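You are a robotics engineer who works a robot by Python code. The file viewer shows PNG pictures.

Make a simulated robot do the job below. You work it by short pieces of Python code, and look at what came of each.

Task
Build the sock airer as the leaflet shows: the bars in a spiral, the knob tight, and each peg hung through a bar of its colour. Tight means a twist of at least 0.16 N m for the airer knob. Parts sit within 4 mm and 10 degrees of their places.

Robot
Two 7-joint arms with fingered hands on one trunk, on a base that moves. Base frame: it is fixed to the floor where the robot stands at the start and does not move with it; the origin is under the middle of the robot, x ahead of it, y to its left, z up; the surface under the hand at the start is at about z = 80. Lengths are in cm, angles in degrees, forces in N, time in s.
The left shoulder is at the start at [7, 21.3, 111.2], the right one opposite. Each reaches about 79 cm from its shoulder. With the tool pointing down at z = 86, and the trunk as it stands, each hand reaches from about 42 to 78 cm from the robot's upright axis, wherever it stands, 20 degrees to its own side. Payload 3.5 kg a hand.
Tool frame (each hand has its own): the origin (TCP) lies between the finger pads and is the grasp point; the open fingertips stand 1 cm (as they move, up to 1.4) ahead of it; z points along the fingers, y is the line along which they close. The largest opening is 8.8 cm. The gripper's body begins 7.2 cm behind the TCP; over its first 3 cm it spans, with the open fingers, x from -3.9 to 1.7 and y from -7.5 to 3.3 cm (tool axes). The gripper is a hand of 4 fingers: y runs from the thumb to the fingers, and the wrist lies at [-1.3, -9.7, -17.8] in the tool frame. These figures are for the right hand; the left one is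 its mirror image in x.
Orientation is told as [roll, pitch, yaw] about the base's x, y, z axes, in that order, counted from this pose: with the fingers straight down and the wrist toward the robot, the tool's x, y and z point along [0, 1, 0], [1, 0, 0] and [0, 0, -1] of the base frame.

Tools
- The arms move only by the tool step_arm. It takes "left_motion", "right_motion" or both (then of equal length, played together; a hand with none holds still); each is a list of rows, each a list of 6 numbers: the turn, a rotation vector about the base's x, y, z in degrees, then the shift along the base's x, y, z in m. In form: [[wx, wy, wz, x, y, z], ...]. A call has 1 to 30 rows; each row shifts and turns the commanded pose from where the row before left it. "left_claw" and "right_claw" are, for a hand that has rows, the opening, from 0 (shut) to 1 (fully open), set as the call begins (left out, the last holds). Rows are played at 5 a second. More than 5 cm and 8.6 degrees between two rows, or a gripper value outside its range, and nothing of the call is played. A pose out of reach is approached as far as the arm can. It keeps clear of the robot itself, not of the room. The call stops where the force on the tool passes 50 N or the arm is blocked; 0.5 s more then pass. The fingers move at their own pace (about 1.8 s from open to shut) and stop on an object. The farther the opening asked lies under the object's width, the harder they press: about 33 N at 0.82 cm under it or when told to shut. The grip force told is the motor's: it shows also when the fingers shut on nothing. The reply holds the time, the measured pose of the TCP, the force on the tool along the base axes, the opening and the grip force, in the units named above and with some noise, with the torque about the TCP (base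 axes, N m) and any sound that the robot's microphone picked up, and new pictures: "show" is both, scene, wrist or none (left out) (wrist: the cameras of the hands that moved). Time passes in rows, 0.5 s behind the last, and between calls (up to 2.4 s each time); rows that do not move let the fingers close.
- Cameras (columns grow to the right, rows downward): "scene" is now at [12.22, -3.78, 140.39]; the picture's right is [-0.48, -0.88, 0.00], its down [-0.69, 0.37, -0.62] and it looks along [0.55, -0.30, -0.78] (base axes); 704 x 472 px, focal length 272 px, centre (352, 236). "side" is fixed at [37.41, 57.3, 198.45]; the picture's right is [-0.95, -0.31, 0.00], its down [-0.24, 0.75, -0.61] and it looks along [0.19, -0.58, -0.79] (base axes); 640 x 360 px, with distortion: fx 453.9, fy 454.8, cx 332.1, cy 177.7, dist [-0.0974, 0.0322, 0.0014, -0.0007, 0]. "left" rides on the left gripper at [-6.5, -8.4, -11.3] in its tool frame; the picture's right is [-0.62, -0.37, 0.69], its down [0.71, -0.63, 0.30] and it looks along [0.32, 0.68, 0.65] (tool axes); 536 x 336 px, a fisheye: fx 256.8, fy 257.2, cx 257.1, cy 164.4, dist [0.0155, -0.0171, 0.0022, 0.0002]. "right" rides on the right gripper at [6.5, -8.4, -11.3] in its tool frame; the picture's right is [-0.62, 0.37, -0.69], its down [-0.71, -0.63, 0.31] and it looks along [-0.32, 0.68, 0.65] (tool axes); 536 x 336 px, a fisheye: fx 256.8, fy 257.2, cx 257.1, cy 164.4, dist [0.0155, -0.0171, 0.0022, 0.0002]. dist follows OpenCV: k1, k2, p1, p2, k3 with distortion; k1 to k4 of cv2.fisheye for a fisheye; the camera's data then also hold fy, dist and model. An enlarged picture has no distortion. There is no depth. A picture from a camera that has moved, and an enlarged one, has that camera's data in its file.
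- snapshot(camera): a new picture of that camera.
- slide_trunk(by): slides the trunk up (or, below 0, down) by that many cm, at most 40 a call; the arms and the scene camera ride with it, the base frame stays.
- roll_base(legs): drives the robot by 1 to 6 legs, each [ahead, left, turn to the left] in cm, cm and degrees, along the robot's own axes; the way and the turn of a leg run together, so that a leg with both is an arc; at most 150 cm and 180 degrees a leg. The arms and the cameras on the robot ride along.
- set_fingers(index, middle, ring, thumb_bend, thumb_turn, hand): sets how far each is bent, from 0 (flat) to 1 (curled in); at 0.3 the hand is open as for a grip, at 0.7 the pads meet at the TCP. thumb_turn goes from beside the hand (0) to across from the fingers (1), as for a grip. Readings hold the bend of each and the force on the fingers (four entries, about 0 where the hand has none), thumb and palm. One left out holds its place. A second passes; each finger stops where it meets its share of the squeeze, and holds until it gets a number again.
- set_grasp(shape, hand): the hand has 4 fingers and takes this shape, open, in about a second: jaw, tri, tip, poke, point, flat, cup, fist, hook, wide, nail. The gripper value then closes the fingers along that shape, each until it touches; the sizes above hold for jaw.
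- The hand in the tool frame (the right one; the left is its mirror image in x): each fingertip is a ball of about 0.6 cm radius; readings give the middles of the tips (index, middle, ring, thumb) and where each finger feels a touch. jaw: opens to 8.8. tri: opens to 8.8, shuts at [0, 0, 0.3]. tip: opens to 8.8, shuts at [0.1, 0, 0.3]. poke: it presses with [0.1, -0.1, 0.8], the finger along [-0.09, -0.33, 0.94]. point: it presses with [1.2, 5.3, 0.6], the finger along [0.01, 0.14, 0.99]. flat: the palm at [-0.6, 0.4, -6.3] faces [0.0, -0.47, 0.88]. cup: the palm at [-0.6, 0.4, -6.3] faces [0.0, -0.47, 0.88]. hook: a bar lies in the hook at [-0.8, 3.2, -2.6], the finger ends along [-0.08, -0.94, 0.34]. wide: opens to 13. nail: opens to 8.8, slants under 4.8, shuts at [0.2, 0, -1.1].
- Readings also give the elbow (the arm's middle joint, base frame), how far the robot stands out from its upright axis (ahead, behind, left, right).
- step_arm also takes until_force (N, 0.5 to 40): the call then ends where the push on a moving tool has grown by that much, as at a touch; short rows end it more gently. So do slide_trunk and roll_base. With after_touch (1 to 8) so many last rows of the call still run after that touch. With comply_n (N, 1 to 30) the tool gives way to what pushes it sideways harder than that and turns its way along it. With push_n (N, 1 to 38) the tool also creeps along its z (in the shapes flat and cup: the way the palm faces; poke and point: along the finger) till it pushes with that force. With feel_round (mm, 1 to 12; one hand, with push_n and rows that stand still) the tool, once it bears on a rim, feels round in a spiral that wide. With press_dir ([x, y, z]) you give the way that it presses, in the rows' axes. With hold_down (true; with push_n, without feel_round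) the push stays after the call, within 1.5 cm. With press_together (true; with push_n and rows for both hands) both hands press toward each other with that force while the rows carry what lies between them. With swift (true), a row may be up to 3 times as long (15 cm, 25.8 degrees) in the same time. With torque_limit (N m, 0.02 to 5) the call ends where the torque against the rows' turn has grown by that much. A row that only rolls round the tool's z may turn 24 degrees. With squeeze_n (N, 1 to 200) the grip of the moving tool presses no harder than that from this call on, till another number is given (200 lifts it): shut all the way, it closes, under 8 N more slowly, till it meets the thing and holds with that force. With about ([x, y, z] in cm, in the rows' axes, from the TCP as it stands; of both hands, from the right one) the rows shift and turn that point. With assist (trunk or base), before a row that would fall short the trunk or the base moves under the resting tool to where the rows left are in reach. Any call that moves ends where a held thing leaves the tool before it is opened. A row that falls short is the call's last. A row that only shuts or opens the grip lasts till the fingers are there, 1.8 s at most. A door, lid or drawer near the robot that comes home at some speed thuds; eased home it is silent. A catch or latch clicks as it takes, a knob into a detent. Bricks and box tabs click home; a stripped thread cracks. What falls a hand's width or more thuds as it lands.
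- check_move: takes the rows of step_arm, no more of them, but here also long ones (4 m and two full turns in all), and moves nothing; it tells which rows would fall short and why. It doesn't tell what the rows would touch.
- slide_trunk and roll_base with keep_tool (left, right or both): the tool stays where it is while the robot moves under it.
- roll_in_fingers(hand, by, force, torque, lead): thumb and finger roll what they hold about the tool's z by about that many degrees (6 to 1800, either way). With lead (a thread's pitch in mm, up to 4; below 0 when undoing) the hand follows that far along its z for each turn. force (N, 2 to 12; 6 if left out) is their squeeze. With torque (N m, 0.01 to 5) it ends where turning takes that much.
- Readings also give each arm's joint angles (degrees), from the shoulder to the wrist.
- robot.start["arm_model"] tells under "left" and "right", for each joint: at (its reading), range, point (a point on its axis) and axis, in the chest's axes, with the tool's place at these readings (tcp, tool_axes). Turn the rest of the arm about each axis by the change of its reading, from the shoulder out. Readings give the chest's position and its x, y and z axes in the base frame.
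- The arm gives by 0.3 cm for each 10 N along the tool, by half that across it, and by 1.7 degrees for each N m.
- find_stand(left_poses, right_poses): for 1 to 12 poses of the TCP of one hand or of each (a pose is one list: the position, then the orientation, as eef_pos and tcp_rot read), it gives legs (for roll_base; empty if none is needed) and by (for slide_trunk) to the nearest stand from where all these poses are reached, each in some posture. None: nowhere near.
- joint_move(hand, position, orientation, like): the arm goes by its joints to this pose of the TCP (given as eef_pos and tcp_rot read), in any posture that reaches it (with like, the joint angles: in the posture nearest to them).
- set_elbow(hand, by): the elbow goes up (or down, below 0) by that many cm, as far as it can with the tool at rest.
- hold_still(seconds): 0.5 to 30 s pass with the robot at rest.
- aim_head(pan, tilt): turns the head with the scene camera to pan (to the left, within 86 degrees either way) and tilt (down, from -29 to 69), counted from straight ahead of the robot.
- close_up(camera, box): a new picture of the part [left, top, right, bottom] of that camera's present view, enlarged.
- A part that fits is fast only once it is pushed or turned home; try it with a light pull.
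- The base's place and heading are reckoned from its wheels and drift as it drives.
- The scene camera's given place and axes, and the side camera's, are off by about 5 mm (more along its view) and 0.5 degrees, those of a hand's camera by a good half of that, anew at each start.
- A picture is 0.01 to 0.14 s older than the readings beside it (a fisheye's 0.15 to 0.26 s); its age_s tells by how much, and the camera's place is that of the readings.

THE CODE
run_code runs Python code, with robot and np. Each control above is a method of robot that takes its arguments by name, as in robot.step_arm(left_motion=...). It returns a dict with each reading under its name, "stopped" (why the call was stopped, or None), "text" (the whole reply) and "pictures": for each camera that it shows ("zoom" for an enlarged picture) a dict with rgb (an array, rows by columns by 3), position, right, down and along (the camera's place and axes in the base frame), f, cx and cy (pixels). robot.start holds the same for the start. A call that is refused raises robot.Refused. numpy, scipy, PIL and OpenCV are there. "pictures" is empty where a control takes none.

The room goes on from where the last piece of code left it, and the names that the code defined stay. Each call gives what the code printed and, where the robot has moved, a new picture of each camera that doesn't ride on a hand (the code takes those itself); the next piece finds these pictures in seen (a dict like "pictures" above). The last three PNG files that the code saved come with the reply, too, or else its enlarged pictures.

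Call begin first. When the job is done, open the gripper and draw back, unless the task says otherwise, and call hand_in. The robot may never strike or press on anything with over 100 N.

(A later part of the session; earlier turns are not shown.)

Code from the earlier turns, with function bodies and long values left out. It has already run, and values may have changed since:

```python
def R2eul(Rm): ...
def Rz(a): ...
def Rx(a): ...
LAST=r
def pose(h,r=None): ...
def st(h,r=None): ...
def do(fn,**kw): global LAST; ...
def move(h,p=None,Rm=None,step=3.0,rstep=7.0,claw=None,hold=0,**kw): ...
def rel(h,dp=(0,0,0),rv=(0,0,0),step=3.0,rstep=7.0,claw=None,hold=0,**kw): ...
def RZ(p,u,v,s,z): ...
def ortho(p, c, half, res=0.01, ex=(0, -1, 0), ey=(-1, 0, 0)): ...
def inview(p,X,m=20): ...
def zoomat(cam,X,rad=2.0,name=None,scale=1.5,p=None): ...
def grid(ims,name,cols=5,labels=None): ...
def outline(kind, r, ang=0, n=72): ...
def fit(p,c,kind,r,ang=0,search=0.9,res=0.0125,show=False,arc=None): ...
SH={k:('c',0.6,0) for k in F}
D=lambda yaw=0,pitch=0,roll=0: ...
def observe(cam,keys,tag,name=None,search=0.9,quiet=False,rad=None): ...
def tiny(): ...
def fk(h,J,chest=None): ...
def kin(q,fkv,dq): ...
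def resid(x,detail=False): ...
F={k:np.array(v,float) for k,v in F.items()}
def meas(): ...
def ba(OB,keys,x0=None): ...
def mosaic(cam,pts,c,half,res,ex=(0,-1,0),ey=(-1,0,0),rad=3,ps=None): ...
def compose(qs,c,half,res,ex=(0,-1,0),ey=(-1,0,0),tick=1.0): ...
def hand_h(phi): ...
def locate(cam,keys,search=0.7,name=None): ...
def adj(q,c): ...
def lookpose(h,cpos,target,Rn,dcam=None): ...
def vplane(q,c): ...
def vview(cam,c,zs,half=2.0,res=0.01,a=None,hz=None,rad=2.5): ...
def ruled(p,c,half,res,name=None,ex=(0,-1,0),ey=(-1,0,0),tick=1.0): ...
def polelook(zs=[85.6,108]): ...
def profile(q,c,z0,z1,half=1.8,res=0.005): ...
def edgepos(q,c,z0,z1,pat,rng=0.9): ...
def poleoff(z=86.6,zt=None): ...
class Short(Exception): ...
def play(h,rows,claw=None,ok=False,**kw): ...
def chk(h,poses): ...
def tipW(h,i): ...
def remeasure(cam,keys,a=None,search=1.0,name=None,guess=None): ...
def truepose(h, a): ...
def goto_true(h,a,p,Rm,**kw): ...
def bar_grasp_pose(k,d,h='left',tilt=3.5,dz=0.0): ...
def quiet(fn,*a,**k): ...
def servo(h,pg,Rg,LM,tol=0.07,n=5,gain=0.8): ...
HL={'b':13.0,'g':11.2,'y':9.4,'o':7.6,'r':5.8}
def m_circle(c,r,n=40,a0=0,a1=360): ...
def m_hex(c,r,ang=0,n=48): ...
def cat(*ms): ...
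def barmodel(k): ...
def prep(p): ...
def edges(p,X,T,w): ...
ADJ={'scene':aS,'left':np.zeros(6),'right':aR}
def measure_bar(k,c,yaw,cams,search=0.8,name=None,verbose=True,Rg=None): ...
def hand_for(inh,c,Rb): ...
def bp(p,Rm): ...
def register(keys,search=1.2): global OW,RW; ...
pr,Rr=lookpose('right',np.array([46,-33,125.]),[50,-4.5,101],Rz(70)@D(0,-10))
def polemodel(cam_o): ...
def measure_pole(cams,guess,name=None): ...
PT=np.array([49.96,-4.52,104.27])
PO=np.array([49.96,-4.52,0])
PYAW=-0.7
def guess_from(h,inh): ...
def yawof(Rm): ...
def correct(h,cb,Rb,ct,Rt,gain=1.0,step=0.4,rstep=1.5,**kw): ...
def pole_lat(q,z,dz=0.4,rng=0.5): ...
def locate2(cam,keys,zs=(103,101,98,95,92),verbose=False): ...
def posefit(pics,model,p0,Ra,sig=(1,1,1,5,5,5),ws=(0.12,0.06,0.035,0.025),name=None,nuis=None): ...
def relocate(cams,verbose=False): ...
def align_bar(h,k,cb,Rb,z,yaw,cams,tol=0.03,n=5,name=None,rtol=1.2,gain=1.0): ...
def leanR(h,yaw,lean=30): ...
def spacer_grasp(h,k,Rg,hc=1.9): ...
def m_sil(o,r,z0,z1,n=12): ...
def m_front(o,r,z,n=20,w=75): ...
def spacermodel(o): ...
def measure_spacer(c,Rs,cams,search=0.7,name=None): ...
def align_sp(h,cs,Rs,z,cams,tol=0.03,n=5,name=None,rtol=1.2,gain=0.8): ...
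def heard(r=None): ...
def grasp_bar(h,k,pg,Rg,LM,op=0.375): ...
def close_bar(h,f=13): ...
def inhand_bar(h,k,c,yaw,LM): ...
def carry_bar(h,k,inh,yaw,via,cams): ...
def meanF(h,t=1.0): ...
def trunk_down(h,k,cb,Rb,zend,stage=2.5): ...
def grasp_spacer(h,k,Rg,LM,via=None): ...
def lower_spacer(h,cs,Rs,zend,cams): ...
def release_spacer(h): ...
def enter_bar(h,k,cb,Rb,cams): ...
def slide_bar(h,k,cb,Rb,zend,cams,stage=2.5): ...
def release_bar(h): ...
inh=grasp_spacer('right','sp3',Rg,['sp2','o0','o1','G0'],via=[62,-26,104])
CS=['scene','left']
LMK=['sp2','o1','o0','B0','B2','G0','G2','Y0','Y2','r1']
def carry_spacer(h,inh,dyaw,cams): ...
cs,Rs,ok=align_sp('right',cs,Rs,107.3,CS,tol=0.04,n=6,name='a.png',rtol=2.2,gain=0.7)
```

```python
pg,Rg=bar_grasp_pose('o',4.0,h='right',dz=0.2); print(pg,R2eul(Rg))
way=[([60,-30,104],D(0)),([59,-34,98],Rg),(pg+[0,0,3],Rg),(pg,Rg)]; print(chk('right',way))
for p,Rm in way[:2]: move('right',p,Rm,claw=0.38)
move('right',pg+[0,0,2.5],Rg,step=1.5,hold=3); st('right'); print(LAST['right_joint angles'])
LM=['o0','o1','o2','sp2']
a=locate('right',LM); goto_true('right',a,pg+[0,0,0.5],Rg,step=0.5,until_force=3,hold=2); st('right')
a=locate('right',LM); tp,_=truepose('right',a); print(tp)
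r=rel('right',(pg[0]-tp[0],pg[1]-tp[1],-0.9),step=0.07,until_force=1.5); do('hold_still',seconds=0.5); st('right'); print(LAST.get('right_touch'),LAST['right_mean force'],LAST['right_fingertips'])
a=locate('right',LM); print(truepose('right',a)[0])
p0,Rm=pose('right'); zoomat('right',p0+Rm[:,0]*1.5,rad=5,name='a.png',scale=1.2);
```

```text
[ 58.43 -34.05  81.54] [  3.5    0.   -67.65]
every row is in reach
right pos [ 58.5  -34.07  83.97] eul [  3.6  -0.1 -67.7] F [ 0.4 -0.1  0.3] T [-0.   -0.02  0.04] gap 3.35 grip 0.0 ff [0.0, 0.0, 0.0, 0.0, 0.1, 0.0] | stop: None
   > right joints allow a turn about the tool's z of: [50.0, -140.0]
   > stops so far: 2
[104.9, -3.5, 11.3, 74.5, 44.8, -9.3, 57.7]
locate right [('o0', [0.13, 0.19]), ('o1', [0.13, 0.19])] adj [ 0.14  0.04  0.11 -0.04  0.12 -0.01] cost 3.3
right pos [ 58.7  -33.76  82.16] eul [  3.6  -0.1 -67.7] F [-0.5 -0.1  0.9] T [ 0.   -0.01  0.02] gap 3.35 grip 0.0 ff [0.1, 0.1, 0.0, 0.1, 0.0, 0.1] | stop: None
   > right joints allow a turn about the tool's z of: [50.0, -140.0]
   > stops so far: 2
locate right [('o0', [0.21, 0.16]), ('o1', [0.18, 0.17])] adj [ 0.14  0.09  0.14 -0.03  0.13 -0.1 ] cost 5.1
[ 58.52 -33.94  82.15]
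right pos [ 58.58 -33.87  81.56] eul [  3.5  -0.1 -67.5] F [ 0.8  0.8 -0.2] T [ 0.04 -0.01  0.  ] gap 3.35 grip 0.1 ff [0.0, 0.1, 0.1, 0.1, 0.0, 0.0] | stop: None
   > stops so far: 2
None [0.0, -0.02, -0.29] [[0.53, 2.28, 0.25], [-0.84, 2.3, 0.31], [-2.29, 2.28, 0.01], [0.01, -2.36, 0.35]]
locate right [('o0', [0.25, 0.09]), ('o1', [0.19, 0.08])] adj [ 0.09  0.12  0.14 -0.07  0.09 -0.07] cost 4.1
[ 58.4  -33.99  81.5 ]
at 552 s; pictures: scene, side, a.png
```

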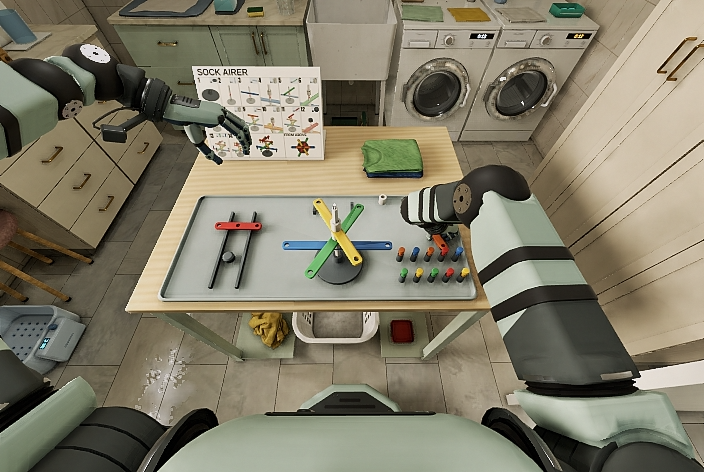

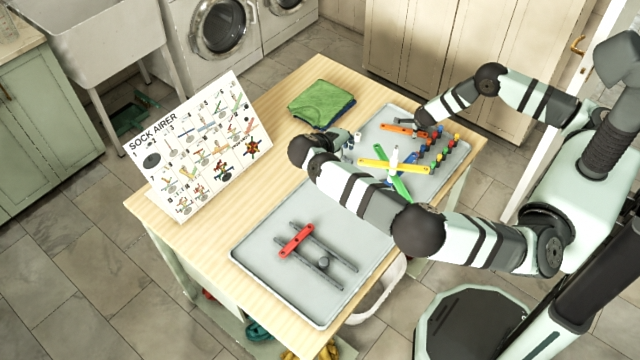

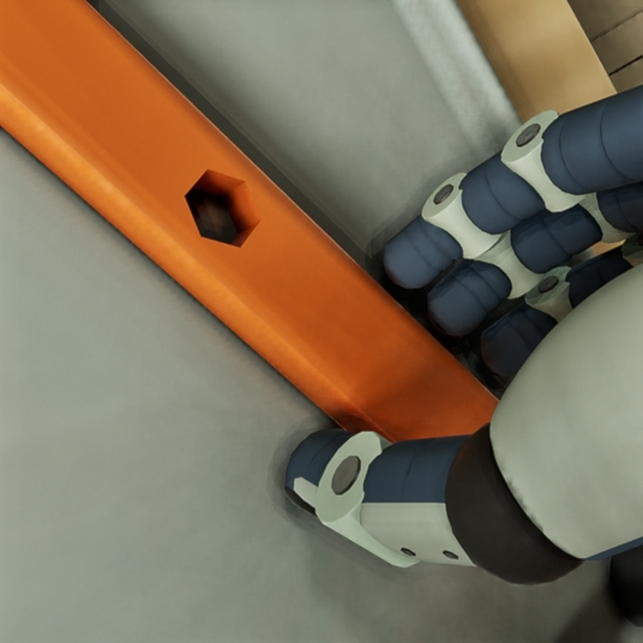

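```python
print(r['stopped'])
for i in range(3):
    rel('right',(0,0,-0.06),hold=3); print(LAST['right_finger forces'],LAST.get('right_touch'),LAST['right_mean force'])
    if sum(LAST['right_finger forces'])>1.0: break
rel('right',claw=0,hold=8,squeeze_n=6); st('right'); print(LAST.get('right_touch'),LAST['right_fingertips'])
p0,Rm=pose('right'); zoomat('right',p0+Rm[:,0]*1.5,rad=5,name='a.png',scale=1.2);
```

```text
stopped in row 10 (right hand): the force on the tool changed by as much as was asked; the commanded pose now lies on the row's line, as far along as the tool got
[0.0, 1.1, 0.0, 0.1, 0.0, 0.0] [None, [-1.29, 2.11, 1.04], None, None] [0.27, 0.36, 0.99]
right pos [ 58.52 -33.89  81.5 ] eul [  3.6   0.  -67.7] F [-0.7  0.2  1.5] T [-0.03  0.01 -0.01] gap 1.97 grip 5.8 ff [4.1, 1.8, 0.7, 0.1, 6.1, 0.1] | stop: None
   > right joints allow a turn about the tool's z of: [50.0, -130.0]
   > stops so far: 2
[[0.47, 1.11, 0.26], [-0.99, 1.16, 0.46], [-2.3, 0.99, 0.14], [-0.04, -1.38, 0.22]] [[0.41, 1.41, 0.31], [-0.88, 1.52, 0.33], [-2.34, 1.42, 0.0], [0.01, -1.76, 0.19]]
at 556 s; pictures: scene, side, a.png
```

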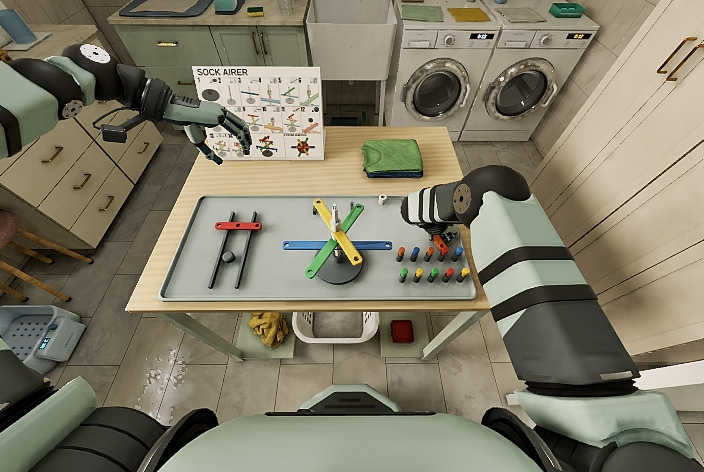

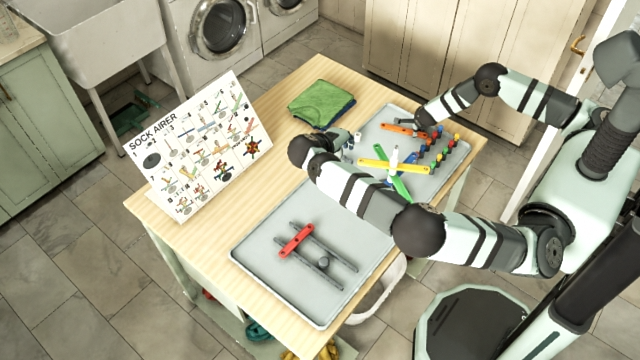

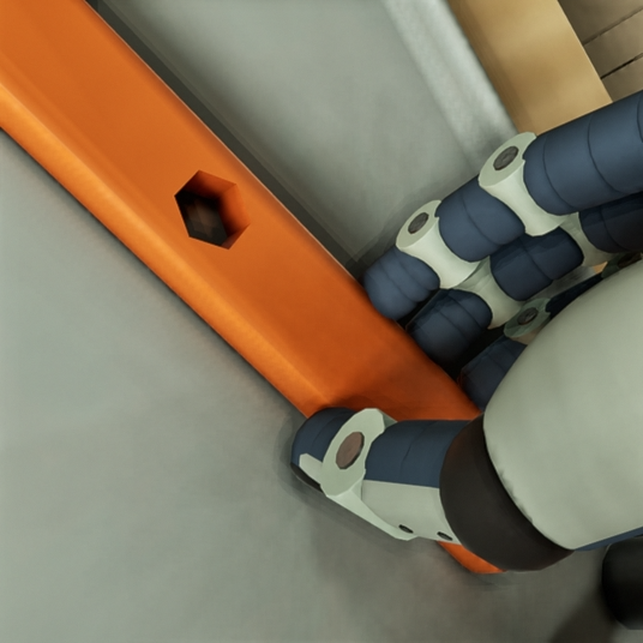

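```python
rel('right',claw=0,hold=3,squeeze_n=10); print(LAST.get('right_touch'),LAST['right_finger forces'])
rel('right',(0,0,1.0),step=0.2,hold=3); st('right'); print(LAST.get('right_touch'))
ADJ['right']=np.zeros(6); ADJ['scene']=quiet(locate,'scene',LMK)
cb,Rb=measure_bar('o',F['o1']+[0,0,0.9],-68,['right'],search=0.8,name='a.png')
pT,RT=pose('right'); inh=(RT.T@(cb-pT),RT.T@Rb); print(inh[0])
zoomat('right',pT+RT[:,0]*1.5,rad=5,name='b.png',scale=1.2);
```

```text
[[0.51, 1.09, 0.34], [-0.98, 1.18, 0.4], [-2.28, 0.88, 0.12], [-0.02, -1.28, 0.29]] [6.3, 3.1, 1.2, 0.0, 9.7, 0.0]
right pos [ 58.52 -33.77  82.72] eul [  3.5  -0.1 -67.8] F [ 0.6 -0.3  0. ] T [0.02 0.03 0.  ] gap 1.86 grip 10.4 ff [6.2, 2.4, 1.1, 0.0, 9.8, 0.1] | stop: None
   > right joints allow a turn about the tool's z of: [50.0, -140.0]
   > stops so far: 2
[[0.48, 1.13, 0.28], [-0.92, 0.99, 0.3], [-2.27, 0.85, 0.05], [-0.01, -1.33, 0.24]]
bar o [ 62.46 -32.48  82.1 ] eul [ -1.7  -1.6 -70.7] [(0, 'r'), (1, 'r')] r46/48 r33/40 sd [ 0. -0.  0.]
[4.09 0.29 0.87]
at 558 s; pictures: scene, side, a.png, b.png
```

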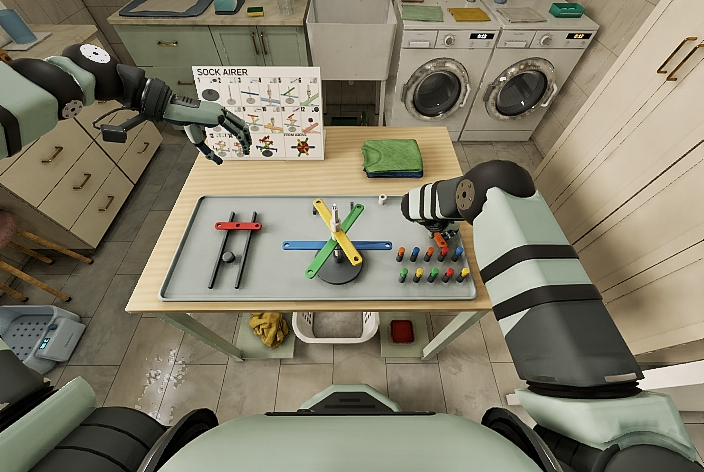

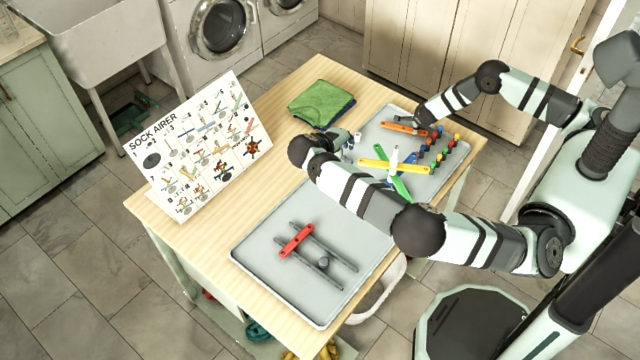

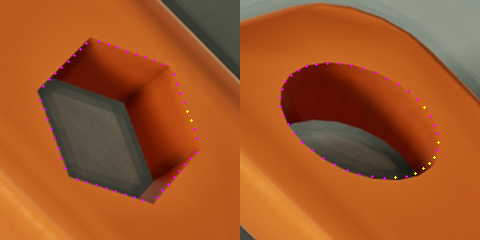

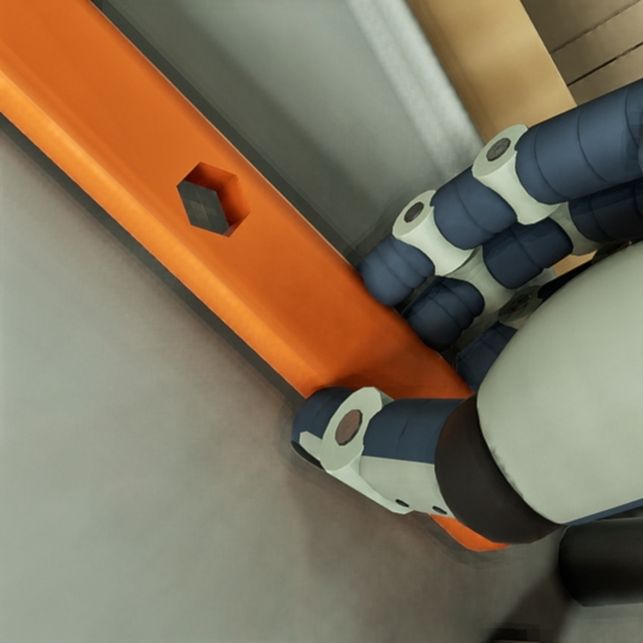

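```python
LMK=['sp2','B0','B2','G0','G2','Y0','Y2','r1','r2']; ZS=(103.3,102.3,101.3)
yo=PYAW
way=[hand_for(inh,[63,-32,92],Rz(-70)),hand_for(inh,[58,-24,110],Rz(-20)),hand_for(inh,PO+[0,0,109.5],Rz(yo)),hand_for(inh,PO+[0,0,100.7],Rz(yo))]; print(chk('right',way))
move('right',*way[0],step=1.2); st('right'); print(LAST.get('right_touch'))
cb,Rb=carry_bar('right','o',inh,yo,[([58,-24,110],-20)],['scene','left','right']); print(LAST['right_joint angles'],LAST.get('right_touch'))
```

```text
every row is in reach
right pos [ 58.96 -33.65  92.45] eul [  5.1   1.5 -66.5] F [-0.5 -0.2  0.4] T [ 0.   -0.01 -0.02] gap 1.86 grip 10.1 ff [6.3, 2.4, 1.2, 0.0, 9.8, 0.0] | stop: None
   > right joints allow a turn about the tool's z of: [70.0, -180.0]
   > stops so far: 2
[[0.56, 1.07, 0.27], [-0.85, 1.01, 0.31], [-2.32, 0.84, -0.05], [-0.02, -1.33, 0.32]]
right pos [ 49.55  -8.79 108.14] eul [5.1 1.3 2.3] F [0.9 0.4 0.7] T [-0.02 -0.02 -0.02] gap 1.86 grip 9.6 ff [6.1, 2.3, 1.1, 0.1, 9.7, 0.1] | stop: None
   > right joints allow a turn about the tool's z of: [30.0, -140.0]
   > stops so far: 2
bar o [ 49.53  -4.64 107.75] eul [-0.2  0.4 -0.5] [(0, 's'), (1, 's'), (-1, 's'), (0, 'l'), (1, 'l'), (-1, 'l'), (0, 'r'), (1, 'r')] s113/128 s81/88 s77/88 l88/104 l37/53 l74/88 r42/48 r32/40 sd [ 0.   -0.02  0.11 -0.01 -0.03  0.04  0.01  0.01 -0.02]
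[154.3, -6.3, 33.1, 110.4, 21.0, -8.6, 19.4] [[0.53, 1.1, 0.26], [-0.86, 0.96, 0.26], [-2.37, 0.85, -0.02], [0.01, -1.39, 0.32]]
at 567 s; pictures: scene, side, a.png
```

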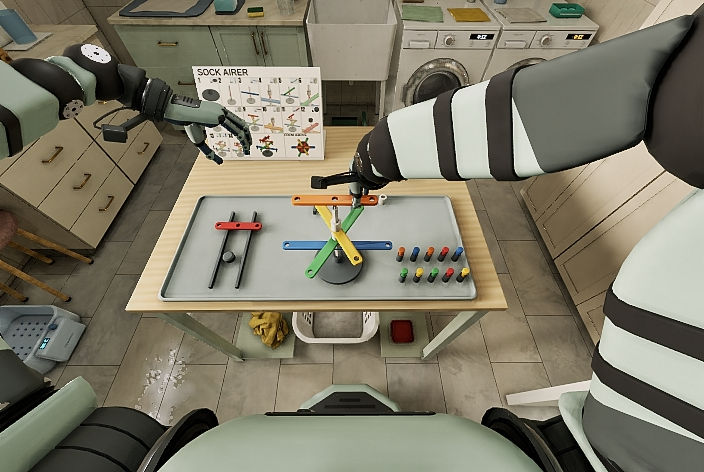

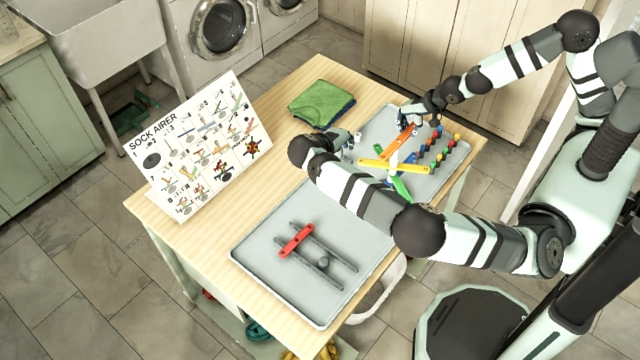

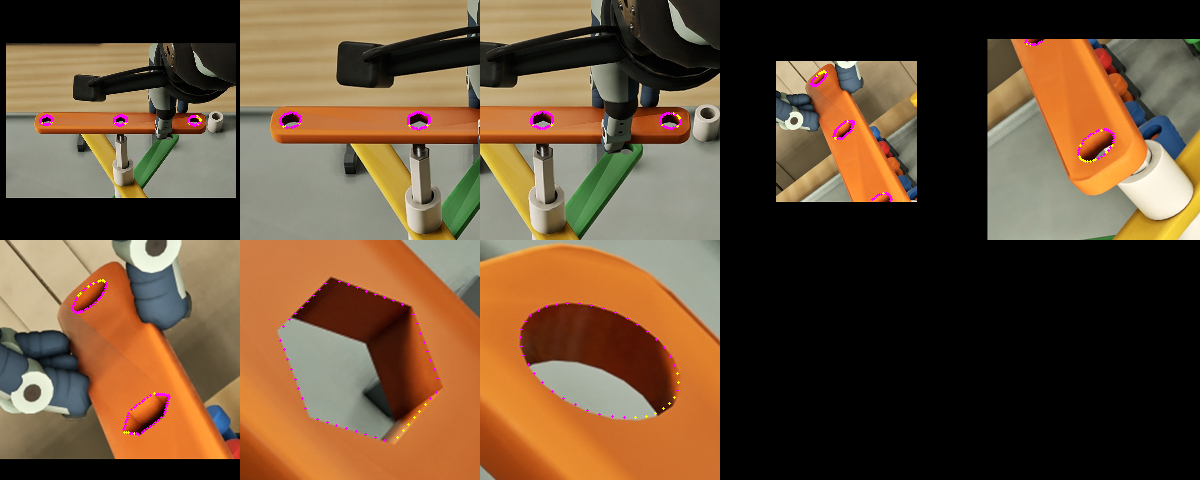

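```python
cb,Rb,ok=align_bar('right','o',cb,Rb,106.7,yo,CS,tol=0.12,n=3,rtol=2); print(ok)
if ok: cb,Rb,ok=align_bar('right','o',cb,Rb,105.3,yo,CS,tol=0.03,n=7,name='a.png',gain=0.75); print(ok)
st('right'); zoomat('right',cb,rad=2,name='b.png',scale=0.8); zoomat('left',cb,rad=2,name='c.png',scale=0.8);
```

```text
bar o [ 50.01  -4.6  106.72] eul [-0.3  0.7 -0.6] [(0, 's'), (1, 's'), (-1, 's'), (0, 'l'), (1, 'l'), (-1, 'l')] s107/128 s82/88 s78/88 l78/88 l45/53 l78/88 sd [-0.   -0.05  0.03  0.   -0.01 -0.  ]
aligned [-0.04  0.08] [ 0.3  -0.69 -0.07]
True
bar o [ 49.98  -4.51 105.27] eul [-0.4  0.4 -0.6] [(0, 's'), (1, 's'), (-1, 's'), (0, 'l'), (1, 'l'), (-1, 'l')] s108/128 s77/88 s73/88 l72/88 l41/54 l68/88 sd [ 0.   -0.04  0.03  0.    0.01 -0.  ]
aligned [-0.01 -0.  ] [ 0.37 -0.43 -0.05]
True
right pos [ 50.08  -8.5  105.74] eul [5.1 1.3 2.3] F [ 0.5 -0.2  0.1] T [ 0.01 -0.02  0.01] gap 1.86 grip 10.2 ff [6.1, 2.3, 1.2, 0.1, 9.7, 0.0] | stop: None
   > right joints allow a turn about the tool's z of: [20.0, -230.0]
   > stops so far: 2
at 571 s; pictures: scene, side, a.png, b.png, c.png
```

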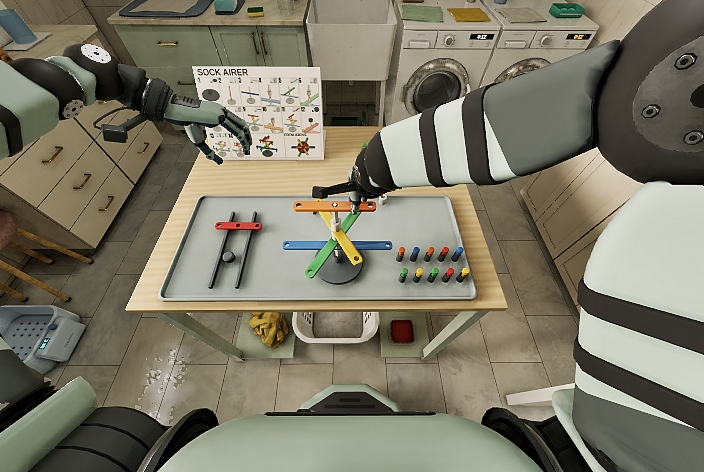

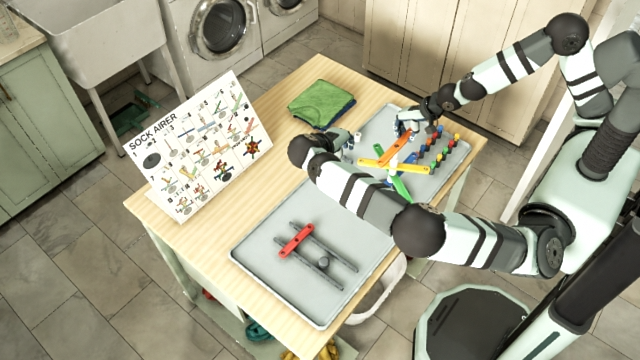

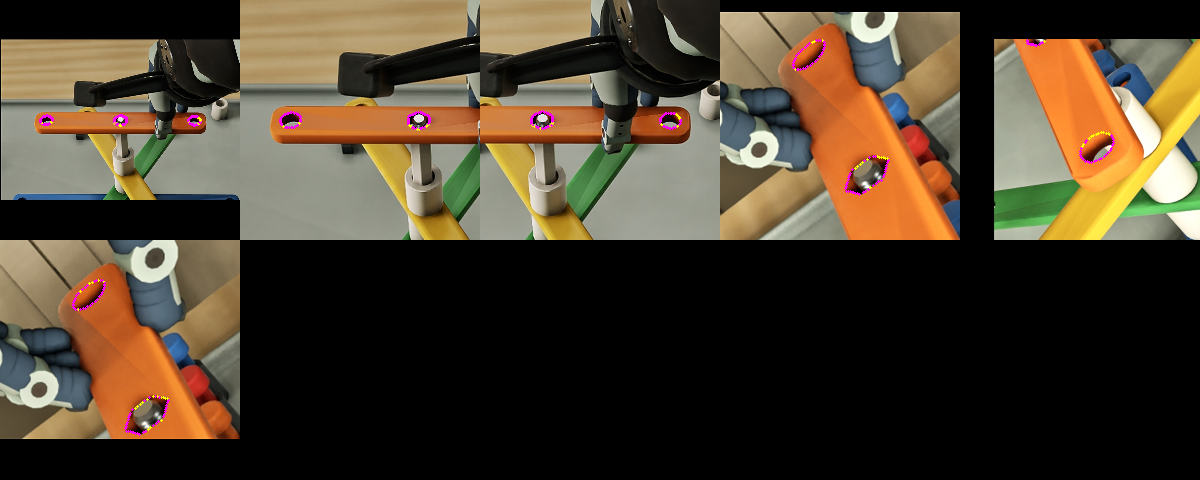

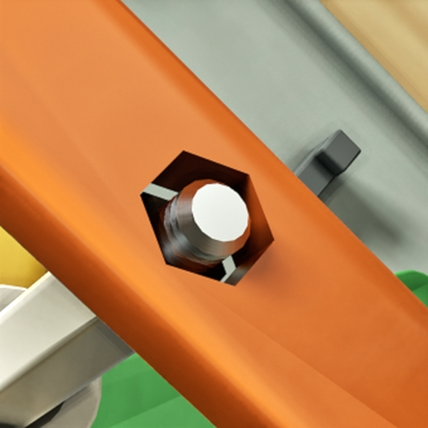

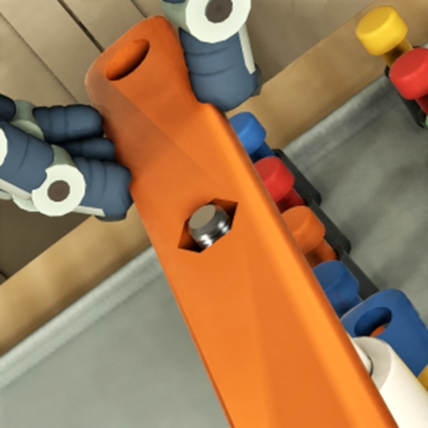

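```python
cb,Rb,ok=enter_bar('right','o',cb,Rb,CS); print(ok)
if ok:
    _,Rb=correct('right',cb,Rb,cb-[0,0,0.3],Rz(yo)@Rx(-1.5),step=0.1,rstep=0.5,hold=1); cb=cb-[0,0,0.3]
    cb,Rb,ok=slide_bar('right','o',cb,Rb,100.85,CS,stage=2.0); print(ok)
if ok:
    release_bar('right'); relocate(CS)
    c,Rb=measure_bar('o',np.r_[PT[:2],100.7],-0.5,CS,search=0.5)
    for s,n in((1,'0'),(-1,'2')): F['O'+n]=c+Rb@[0,s*HL['o'],0]; SH['O'+n]=('c',0.6,0)
st('right'); zoomat('scene',[50,-4.5,97],rad=11,name='a.png',scale=1.2);
```

```text
right pos [ 50.07  -8.47 105.11] eul [5.1 1.3 2.3] F [-0.6  0.1  0.7] T [ 0.01 -0.01 -0.01] gap 1.86 grip 9.9 ff [6.5, 2.3, 0.8, 0.0, 9.6, 0.0] | stop: None
   > right joints allow a turn about the tool's z of: [20.0, -230.0]
   > stops so far: 2
bar o [ 49.99  -4.51 105.  ] eul [ 2.   0.2 -0.7] [(0, 's'), (1, 's'), (-1, 's'), (0, 'l'), (1, 'l'), (-1, 'l')] s103/128 s71/88 s62/88 l64/96 l27/40 l61/88 sd [-0.   -0.04  0.03  0.   -0.01 -0.  ]
False
right pos [ 50.07  -8.47 105.11] eul [5.1 1.3 2.3] F [-0.6  0.1  0.7] T [ 0.01 -0.01 -0.01] gap 1.86 grip 9.9 ff [6.5, 2.3, 0.8, 0.0, 9.6, 0.0] | stop: None
   > right joints allow a turn about the tool's z of: [20.0, -230.0]
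   > stops so far: 2
at 573 s; pictures: scene, side, a.png
```

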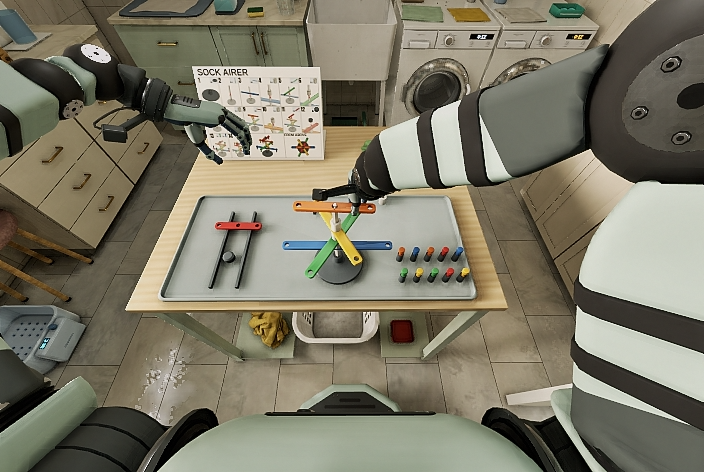

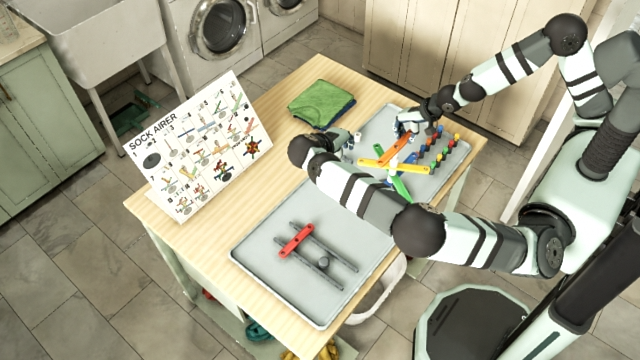

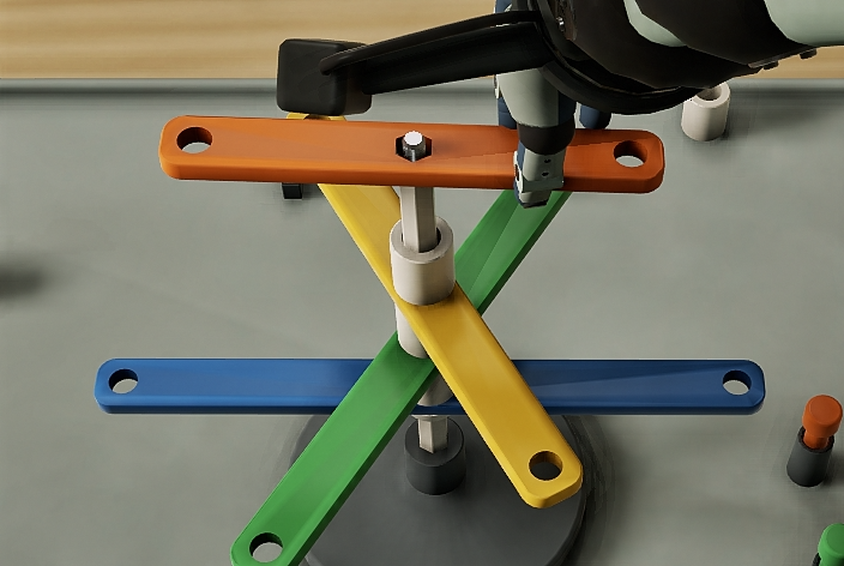

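```python
for d in [(-0.06,-0.01),(-0.04,-0.04),(0.03,0.07),(0.05,-0.08)]:
    rel('right',(d[0],d[1],0),step=0.03,hold=3)
    relocate(CS); cb,Rb=measure_bar('o',cb,yawof(Rb),CS,search=0.5,Rg=Rb)
    if cb[2]<104.9: break
st('right'); tiny()
```

```text
bar o [ 49.95  -4.54 104.76] eul [-0.3  0.3 -1. ] [(0, 's'), (1, 's'), (-1, 's'), (0, 'l'), (1, 'l'), (-1, 'l')] s99/128 s73/88 s65/88 l61/88 l47/63 l60/88 sd [-0.    0.04 -0.02 -0.   -0.01  0.  ]
right pos [ 50.06  -8.51 105.07] eul [5.1 1.3 2.3] F [ 0.2 -0.  -0.4] T [-0.01 -0.03  0.02] gap 1.86 grip 10.0 ff [6.3, 2.4, 0.9, 0.1, 9.4, 0.0] | stop: None
   > right joints allow a turn about the tool's z of: [20.0, -230.0]
   > stops so far: 2
at 574 s; pictures: scene, side, t.png
```

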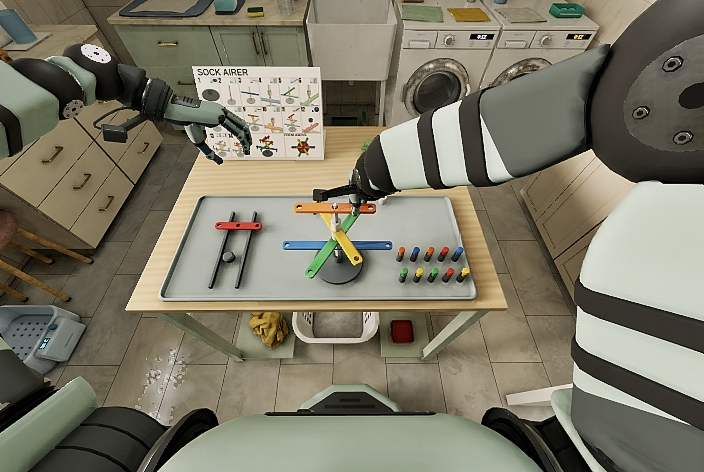

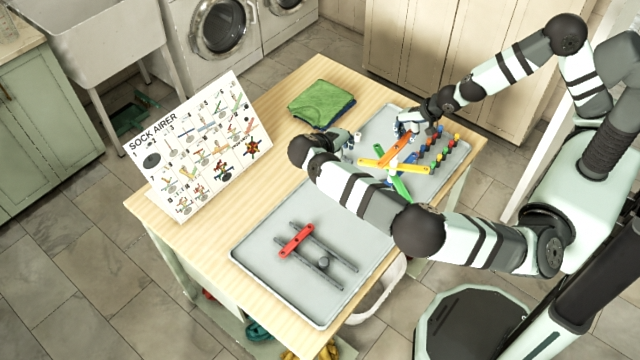

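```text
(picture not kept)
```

```python
_,Rb=correct('right',cb,Rb,cb-[0,0,0.3],Rz(yo)@Rx(-1.5),step=0.1,rstep=0.5,hold=1); cb=cb-[0,0,0.3]
cb,Rb,ok=slide_bar('right','o',cb,Rb,100.85,CS,stage=2.0); print(ok)
if ok:
    release_bar('right'); relocate(CS)
    c,Rb=measure_bar('o',np.r_[PT[:2],100.7],-0.5,CS,search=0.5)
    for s,n in((1,'0'),(-1,'2')): F['O'+n]=c+Rb@[0,s*HL['o'],0]; SH['O'+n]=('c',0.6,0)
st('right'); zoomat('scene',[50,-4.5,97],rad=11,name='a.png',scale=1.2);
```

```text
bar o [ 49.93  -4.52 102.34] eul [-2.3 -0.7 -0.8] [(0, 's'), (1, 's'), (-1, 's'), (1, 'l'), (-1, 'l')] s96/128 s57/88 s57/88 l25/40 l33/77 sd [ 0.    0.01  0.02 -0.    0.01 -0.  ]
   F [ 0.31  0.13 -0.05] None []
bar o [ 49.95  -4.53 100.89] eul [-2.3 -0.1 -0.4] [(0, 's'), (1, 's'), (-1, 's'), (1, 'l'), (-1, 'l')] s95/128 s62/88 s53/88 l26/40 l31/76 sd [-0.   -0.   -0.01  0.   -0.01  0.  ]
   F [-0.04  0.27  0.01] None []
True
right pos [ 50.08  -8.54 101.28] eul [4.  1.1 2.9] F [ 0.2 -0.2 -1.5] T [-0.01 -0.    0.02] gap 3.51 grip 0.0 ff [0.1, 0.0, 0.1, 0.0, 0.0, 0.0] | stop: None
   > right joints allow a turn about the tool's z of: [10.0, -230.0]
   > stops so far: 2
bar o [ 49.95  -4.55 100.68] eul [ 0.  -1.2 -0.6] [(1, 's'), (-1, 's'), (1, 'l'), (-1, 'l')] s53/88 s54/88 l26/40 l49/83 sd [-0.   -0.06  0.03  0.   -0.02 -0.  ]
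right pos [ 50.23 -20.71 112.37] eul [4.  1.1 2.9] F [-0.4  0.3  0.6] T [-0.    0.01 -0.02] gap 3.51 grip 0.1 ff [0.0, 0.0, 0.1, 0.0, 0.1, 0.1] | stop: None
   > right joints allow a turn about the tool's z of: [70.0, -250.0]
   > stops so far: 2
at 586 s; pictures: scene, side, a.png
```

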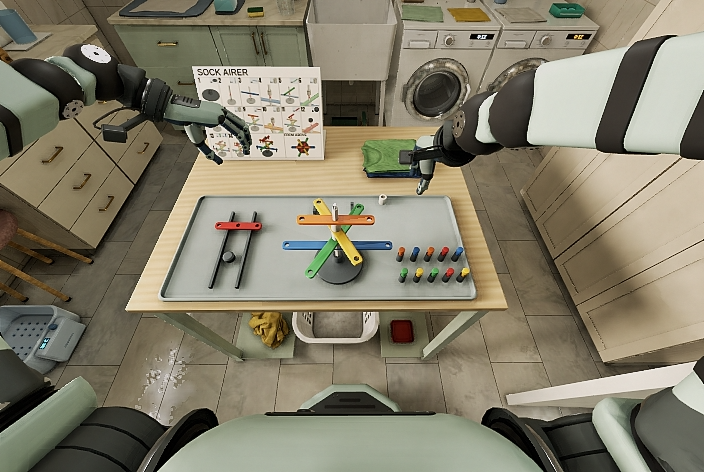

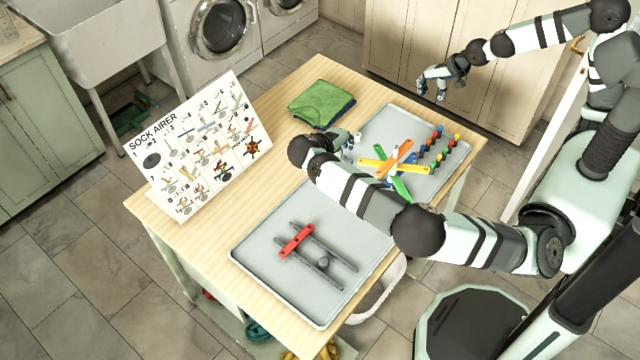

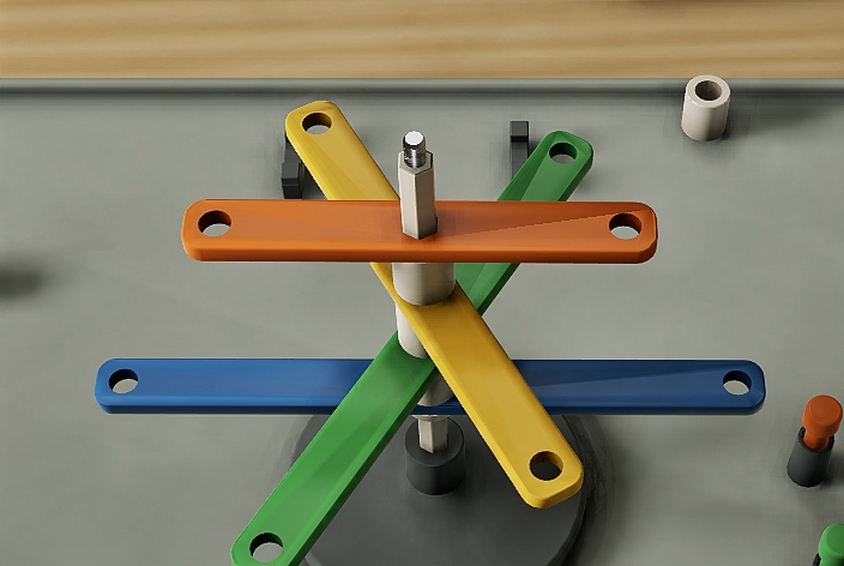

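```python
Rg=leanR('right',-38); pg=spacer_grasp('right','sp2',Rg)
print(chk('right',[([62,-26,108],leanR('right',-10)),([68,-22,98],Rg),(pg+[0,0,7],Rg),(pg,Rg)]))
move('right',[62,-26,108],leanR('right',-10))
inh=grasp_spacer('right','sp2',Rg,['G0'],via=[68,-22,98])
zoomat('right',F['sp2'],rad=3.5,name='a.png',scale=1);
```

```text
every row is in reach
locate right [] adj [0. 0. 0. 0. 0. 0.] cost 0.0
right pos [ 72.53 -18.69  82.93] eul [ 30.2   0.1 -38.5] F [ 0.4  0.5 -0.4] T [ 0.02 -0.03 -0.02] gap 3.51 grip 0.0 ff [0.0, 0.0, 0.0, 0.1, 0.1, 0.0] | stop: None
   > right joints allow a turn about the tool's z of: [20.0, -50.0]
   > stops so far: 2
servo 3 err [-0.12 -0.22  0.05] rot [-0.04 -0.09 -0.03]
right pos [ 72.93 -18.27  82.81] eul [ 30.1   0.1 -37.9] F [ 0.6  0.  -0.1] T [-0.01  0.01  0.05] gap 1.63 grip 5.9 ff [3.1, 3.0, 0.0, 0.0, 5.9, 0.1] | stop: None
   > right joints allow a turn about the tool's z of: [10.0, -50.0]
   > stops so far: 2
[[0.41, 0.78, 0.16], [-0.82, 1.15, 0.42], None, [0.02, -1.06, 0.18]]
at 601 s; pictures: scene, side, a.png
```

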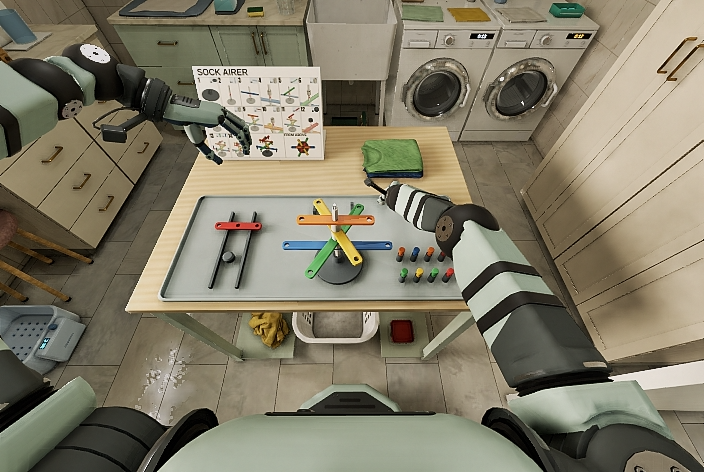

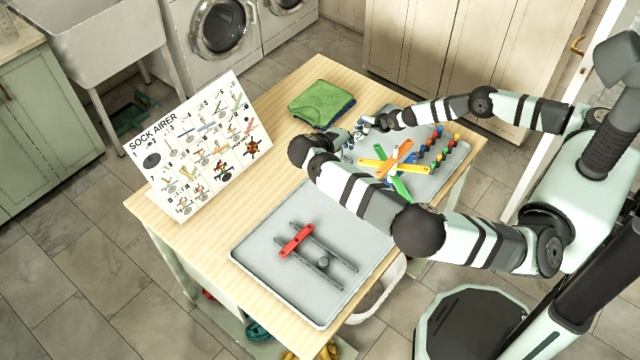

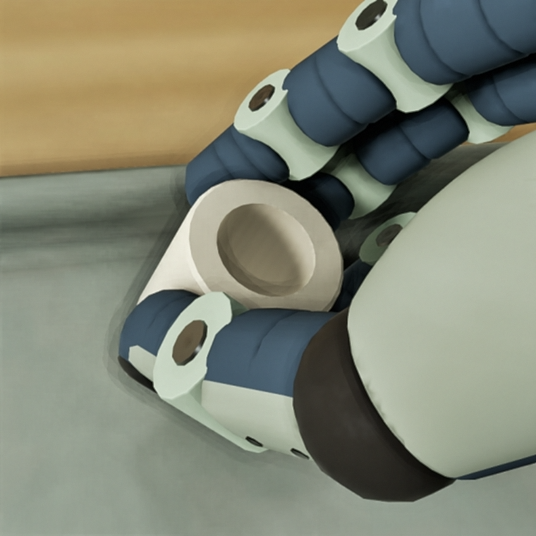

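```python
LMK=['O0','O2','B0','B2','G0','G2','Y0','Y2','r1','r2']; ZS=(103.3,102.3)
cs,Rs,ok=carry_spacer('right',inh,45+38,CS)
off=np.linalg.norm((cs-Rs[:,2]*2.8-PT)[:2]); print(off)
if off<0.055 and abs(cs[2]-107.35)<0.2 and lower_spacer('right',cs,Rs,103.5,CS):
    release_spacer('right'); relocate(CS); measure_spacer(np.r_[PT[:2],103.5],np.eye(3),CS,search=0.3,name='a.png')
```

```text
every row is in reach
right pos [ 49.82  -4.41 108.92] eul [30.1  0.1 44.9] F [-0.4 -0.4 -0.1] T [ 0.02  0.02 -0.02] gap 1.28 grip 9.1 ff [5.0, 3.8, 0.0, 0.0, 8.3, 0.1] | stop: None
   > right joints allow a turn about the tool's z of: [90.0, -70.0]
   > stops so far: 2
[[0.4, 0.87, 0.3], [-0.83, 1.0, 0.38], None, [-0.06, -1.17, 0.23]]
spacer [ 49.92  -4.85 109.38] bottom off [-0.14 -0.25] tilt [1.6 2.1] 1 s71/92 l60/92
spacer [ 50.04  -4.52 108.65] bottom off [0.08 0.02] tilt [0.4 0. ] 2 s71/92 l60/92
aligned [-0.08 -0.02  0.05] [-0.4  -0.01  0.  ]
True
spacer [ 49.93  -4.57 107.4 ] bottom off [-0.03 -0.03] tilt [0.4 0. ] 2 s72/92 l60/92
spacer [ 49.96  -4.55 107.37] bottom off [-0.   -0.01] tilt [0.4 0. ] 2 s72/92 l58/92
aligned [ 0.    0.01 -0.02] [-0.41 -0.    0.  ]
True
0.013891582823642574
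right pos [ 49.69  -4.17 106.21] eul [27.7 -0.2 45. ] F [ 0.2  0.4 -0.6] T [-0.03 -0.01  0.02] gap 1.47 grip 6.7 ff [3.8, 3.2, 0.0, 0.1, 6.1, 0.0] | stop: None
   > right joints allow a turn about the tool's z of: [90.0, -70.0]
   > stops so far: 2
spacer [ 50.    -4.62 106.62] bottom off [-0.04  0.01] tilt [2.2 1.7] 2 s70/92 l60/92
right pos [ 49.72  -4.06 103.88] eul [27.7 -0.2 45. ] F [0.6 0.1 0.2] T [-0.01 -0.07  0.01] gap 1.46 grip 6.5 ff [3.8, 3.3, 0.1, 0.1, 5.6, 0.0] | stop: None
   > right joints allow a turn about the tool's z of: [90.0, -70.0]
   > stops so far: 2
right pos [ 49.73  -4.18 103.04] eul [27.7 -0.2 45. ] F [ 0.5 -0.4 -0.3] T [ 0.01 -0.03 -0.01] gap 1.44 grip 6.6 ff [3.7, 3.0, 0.0, 0.1, 5.8, 0.0] | stop: None
   > right joints allow a turn about the tool's z of: [90.0, -70.0]
   > stops so far: 2
right pos [ 49.74  -4.16 103.05] eul [27.7 -0.2 45. ] F [ 0.5 -0.1  0.6] T [-0.01 -0.01 -0.01] gap 3.88 grip 0.0 ff [0.0, 0.0, 0.1, 0.0, 0.0, 0.1] | stop: None
   > right joints allow a turn about the tool's z of: [90.0, -70.0]
   > stops so far: 2
spacer [ 49.94  -4.56 103.48] bottom off [-0.01 -0.02] tilt [ 0.3 -0.3] 1 s55/92 l69/92
at 627 s; pictures: scene, side, b.png, a.png
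```

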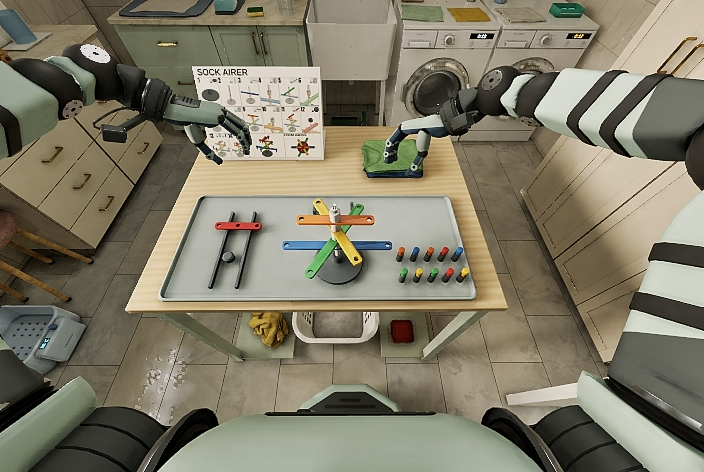

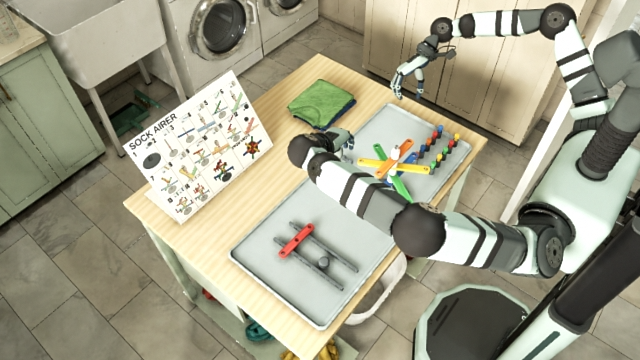

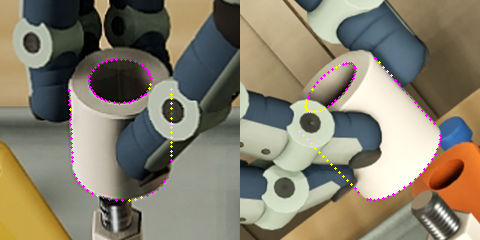

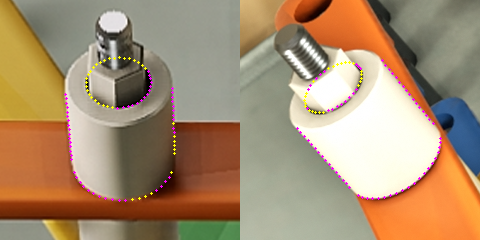

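```python
move('right',pr,Rr,claw=0.5)
remeasure('scene',['r0','r1','r2'],ADJ['scene'])
pg,Rg=bar_grasp_pose('r',-0.25,dz=0.0); print(pg,R2eul(Rg))
print(chk('left',[([58,26,104],Rg),(pg+[0,0,3],Rg),(pg,Rg)]))
move('left',[58,26,104],Rg)
a=grasp_bar('left','r',pg,Rg,['r0','r1','r2','B0','Y0'])
p0,Rm=pose('left'); zoomat('left',p0,rad=5,name='a.png',scale=1.2);
```

```text
r0 [61.97 31.94 82.44] moved [ 0.01 -0.  ] q 1.00 ang 0.0
r1 [61.84 26.14 82.43] moved [0.01 0.  ] q 1.00 ang -1.3
r2 [61.71 20.33 82.44] moved [ 0.01 -0.  ] q 1.00 ang 0.0
[61.84 25.89 82.53] [-3.5   0.   -1.25]
every row is in reach
locate left [('r1', [-0.07, 0.13]), ('r2', [-0.06, 0.09])] adj [ 0.06 -0.08  0.1   0.08  0.03  0.01] cost 2.1
left pos [61.52 25.88 82.43] eul [-3.6  0.2 -1. ] F [ 0.4 -0.2 -0.7] T [ 0.02 -0.02  0.01] gap 3.22 grip 0.1 ff [0.0, 0.1, 0.0, 0.0, 0.0, 0.0] | stop: None
   > left joints allow a turn about the tool's z of: [50.0, -70.0]
   > stops so far: 2
servo 4 err [-0.02 -0.03 -0.19] rot [ 0.11 -0.21 -0.26]
at 640 s; pictures: scene, side, a.png
```

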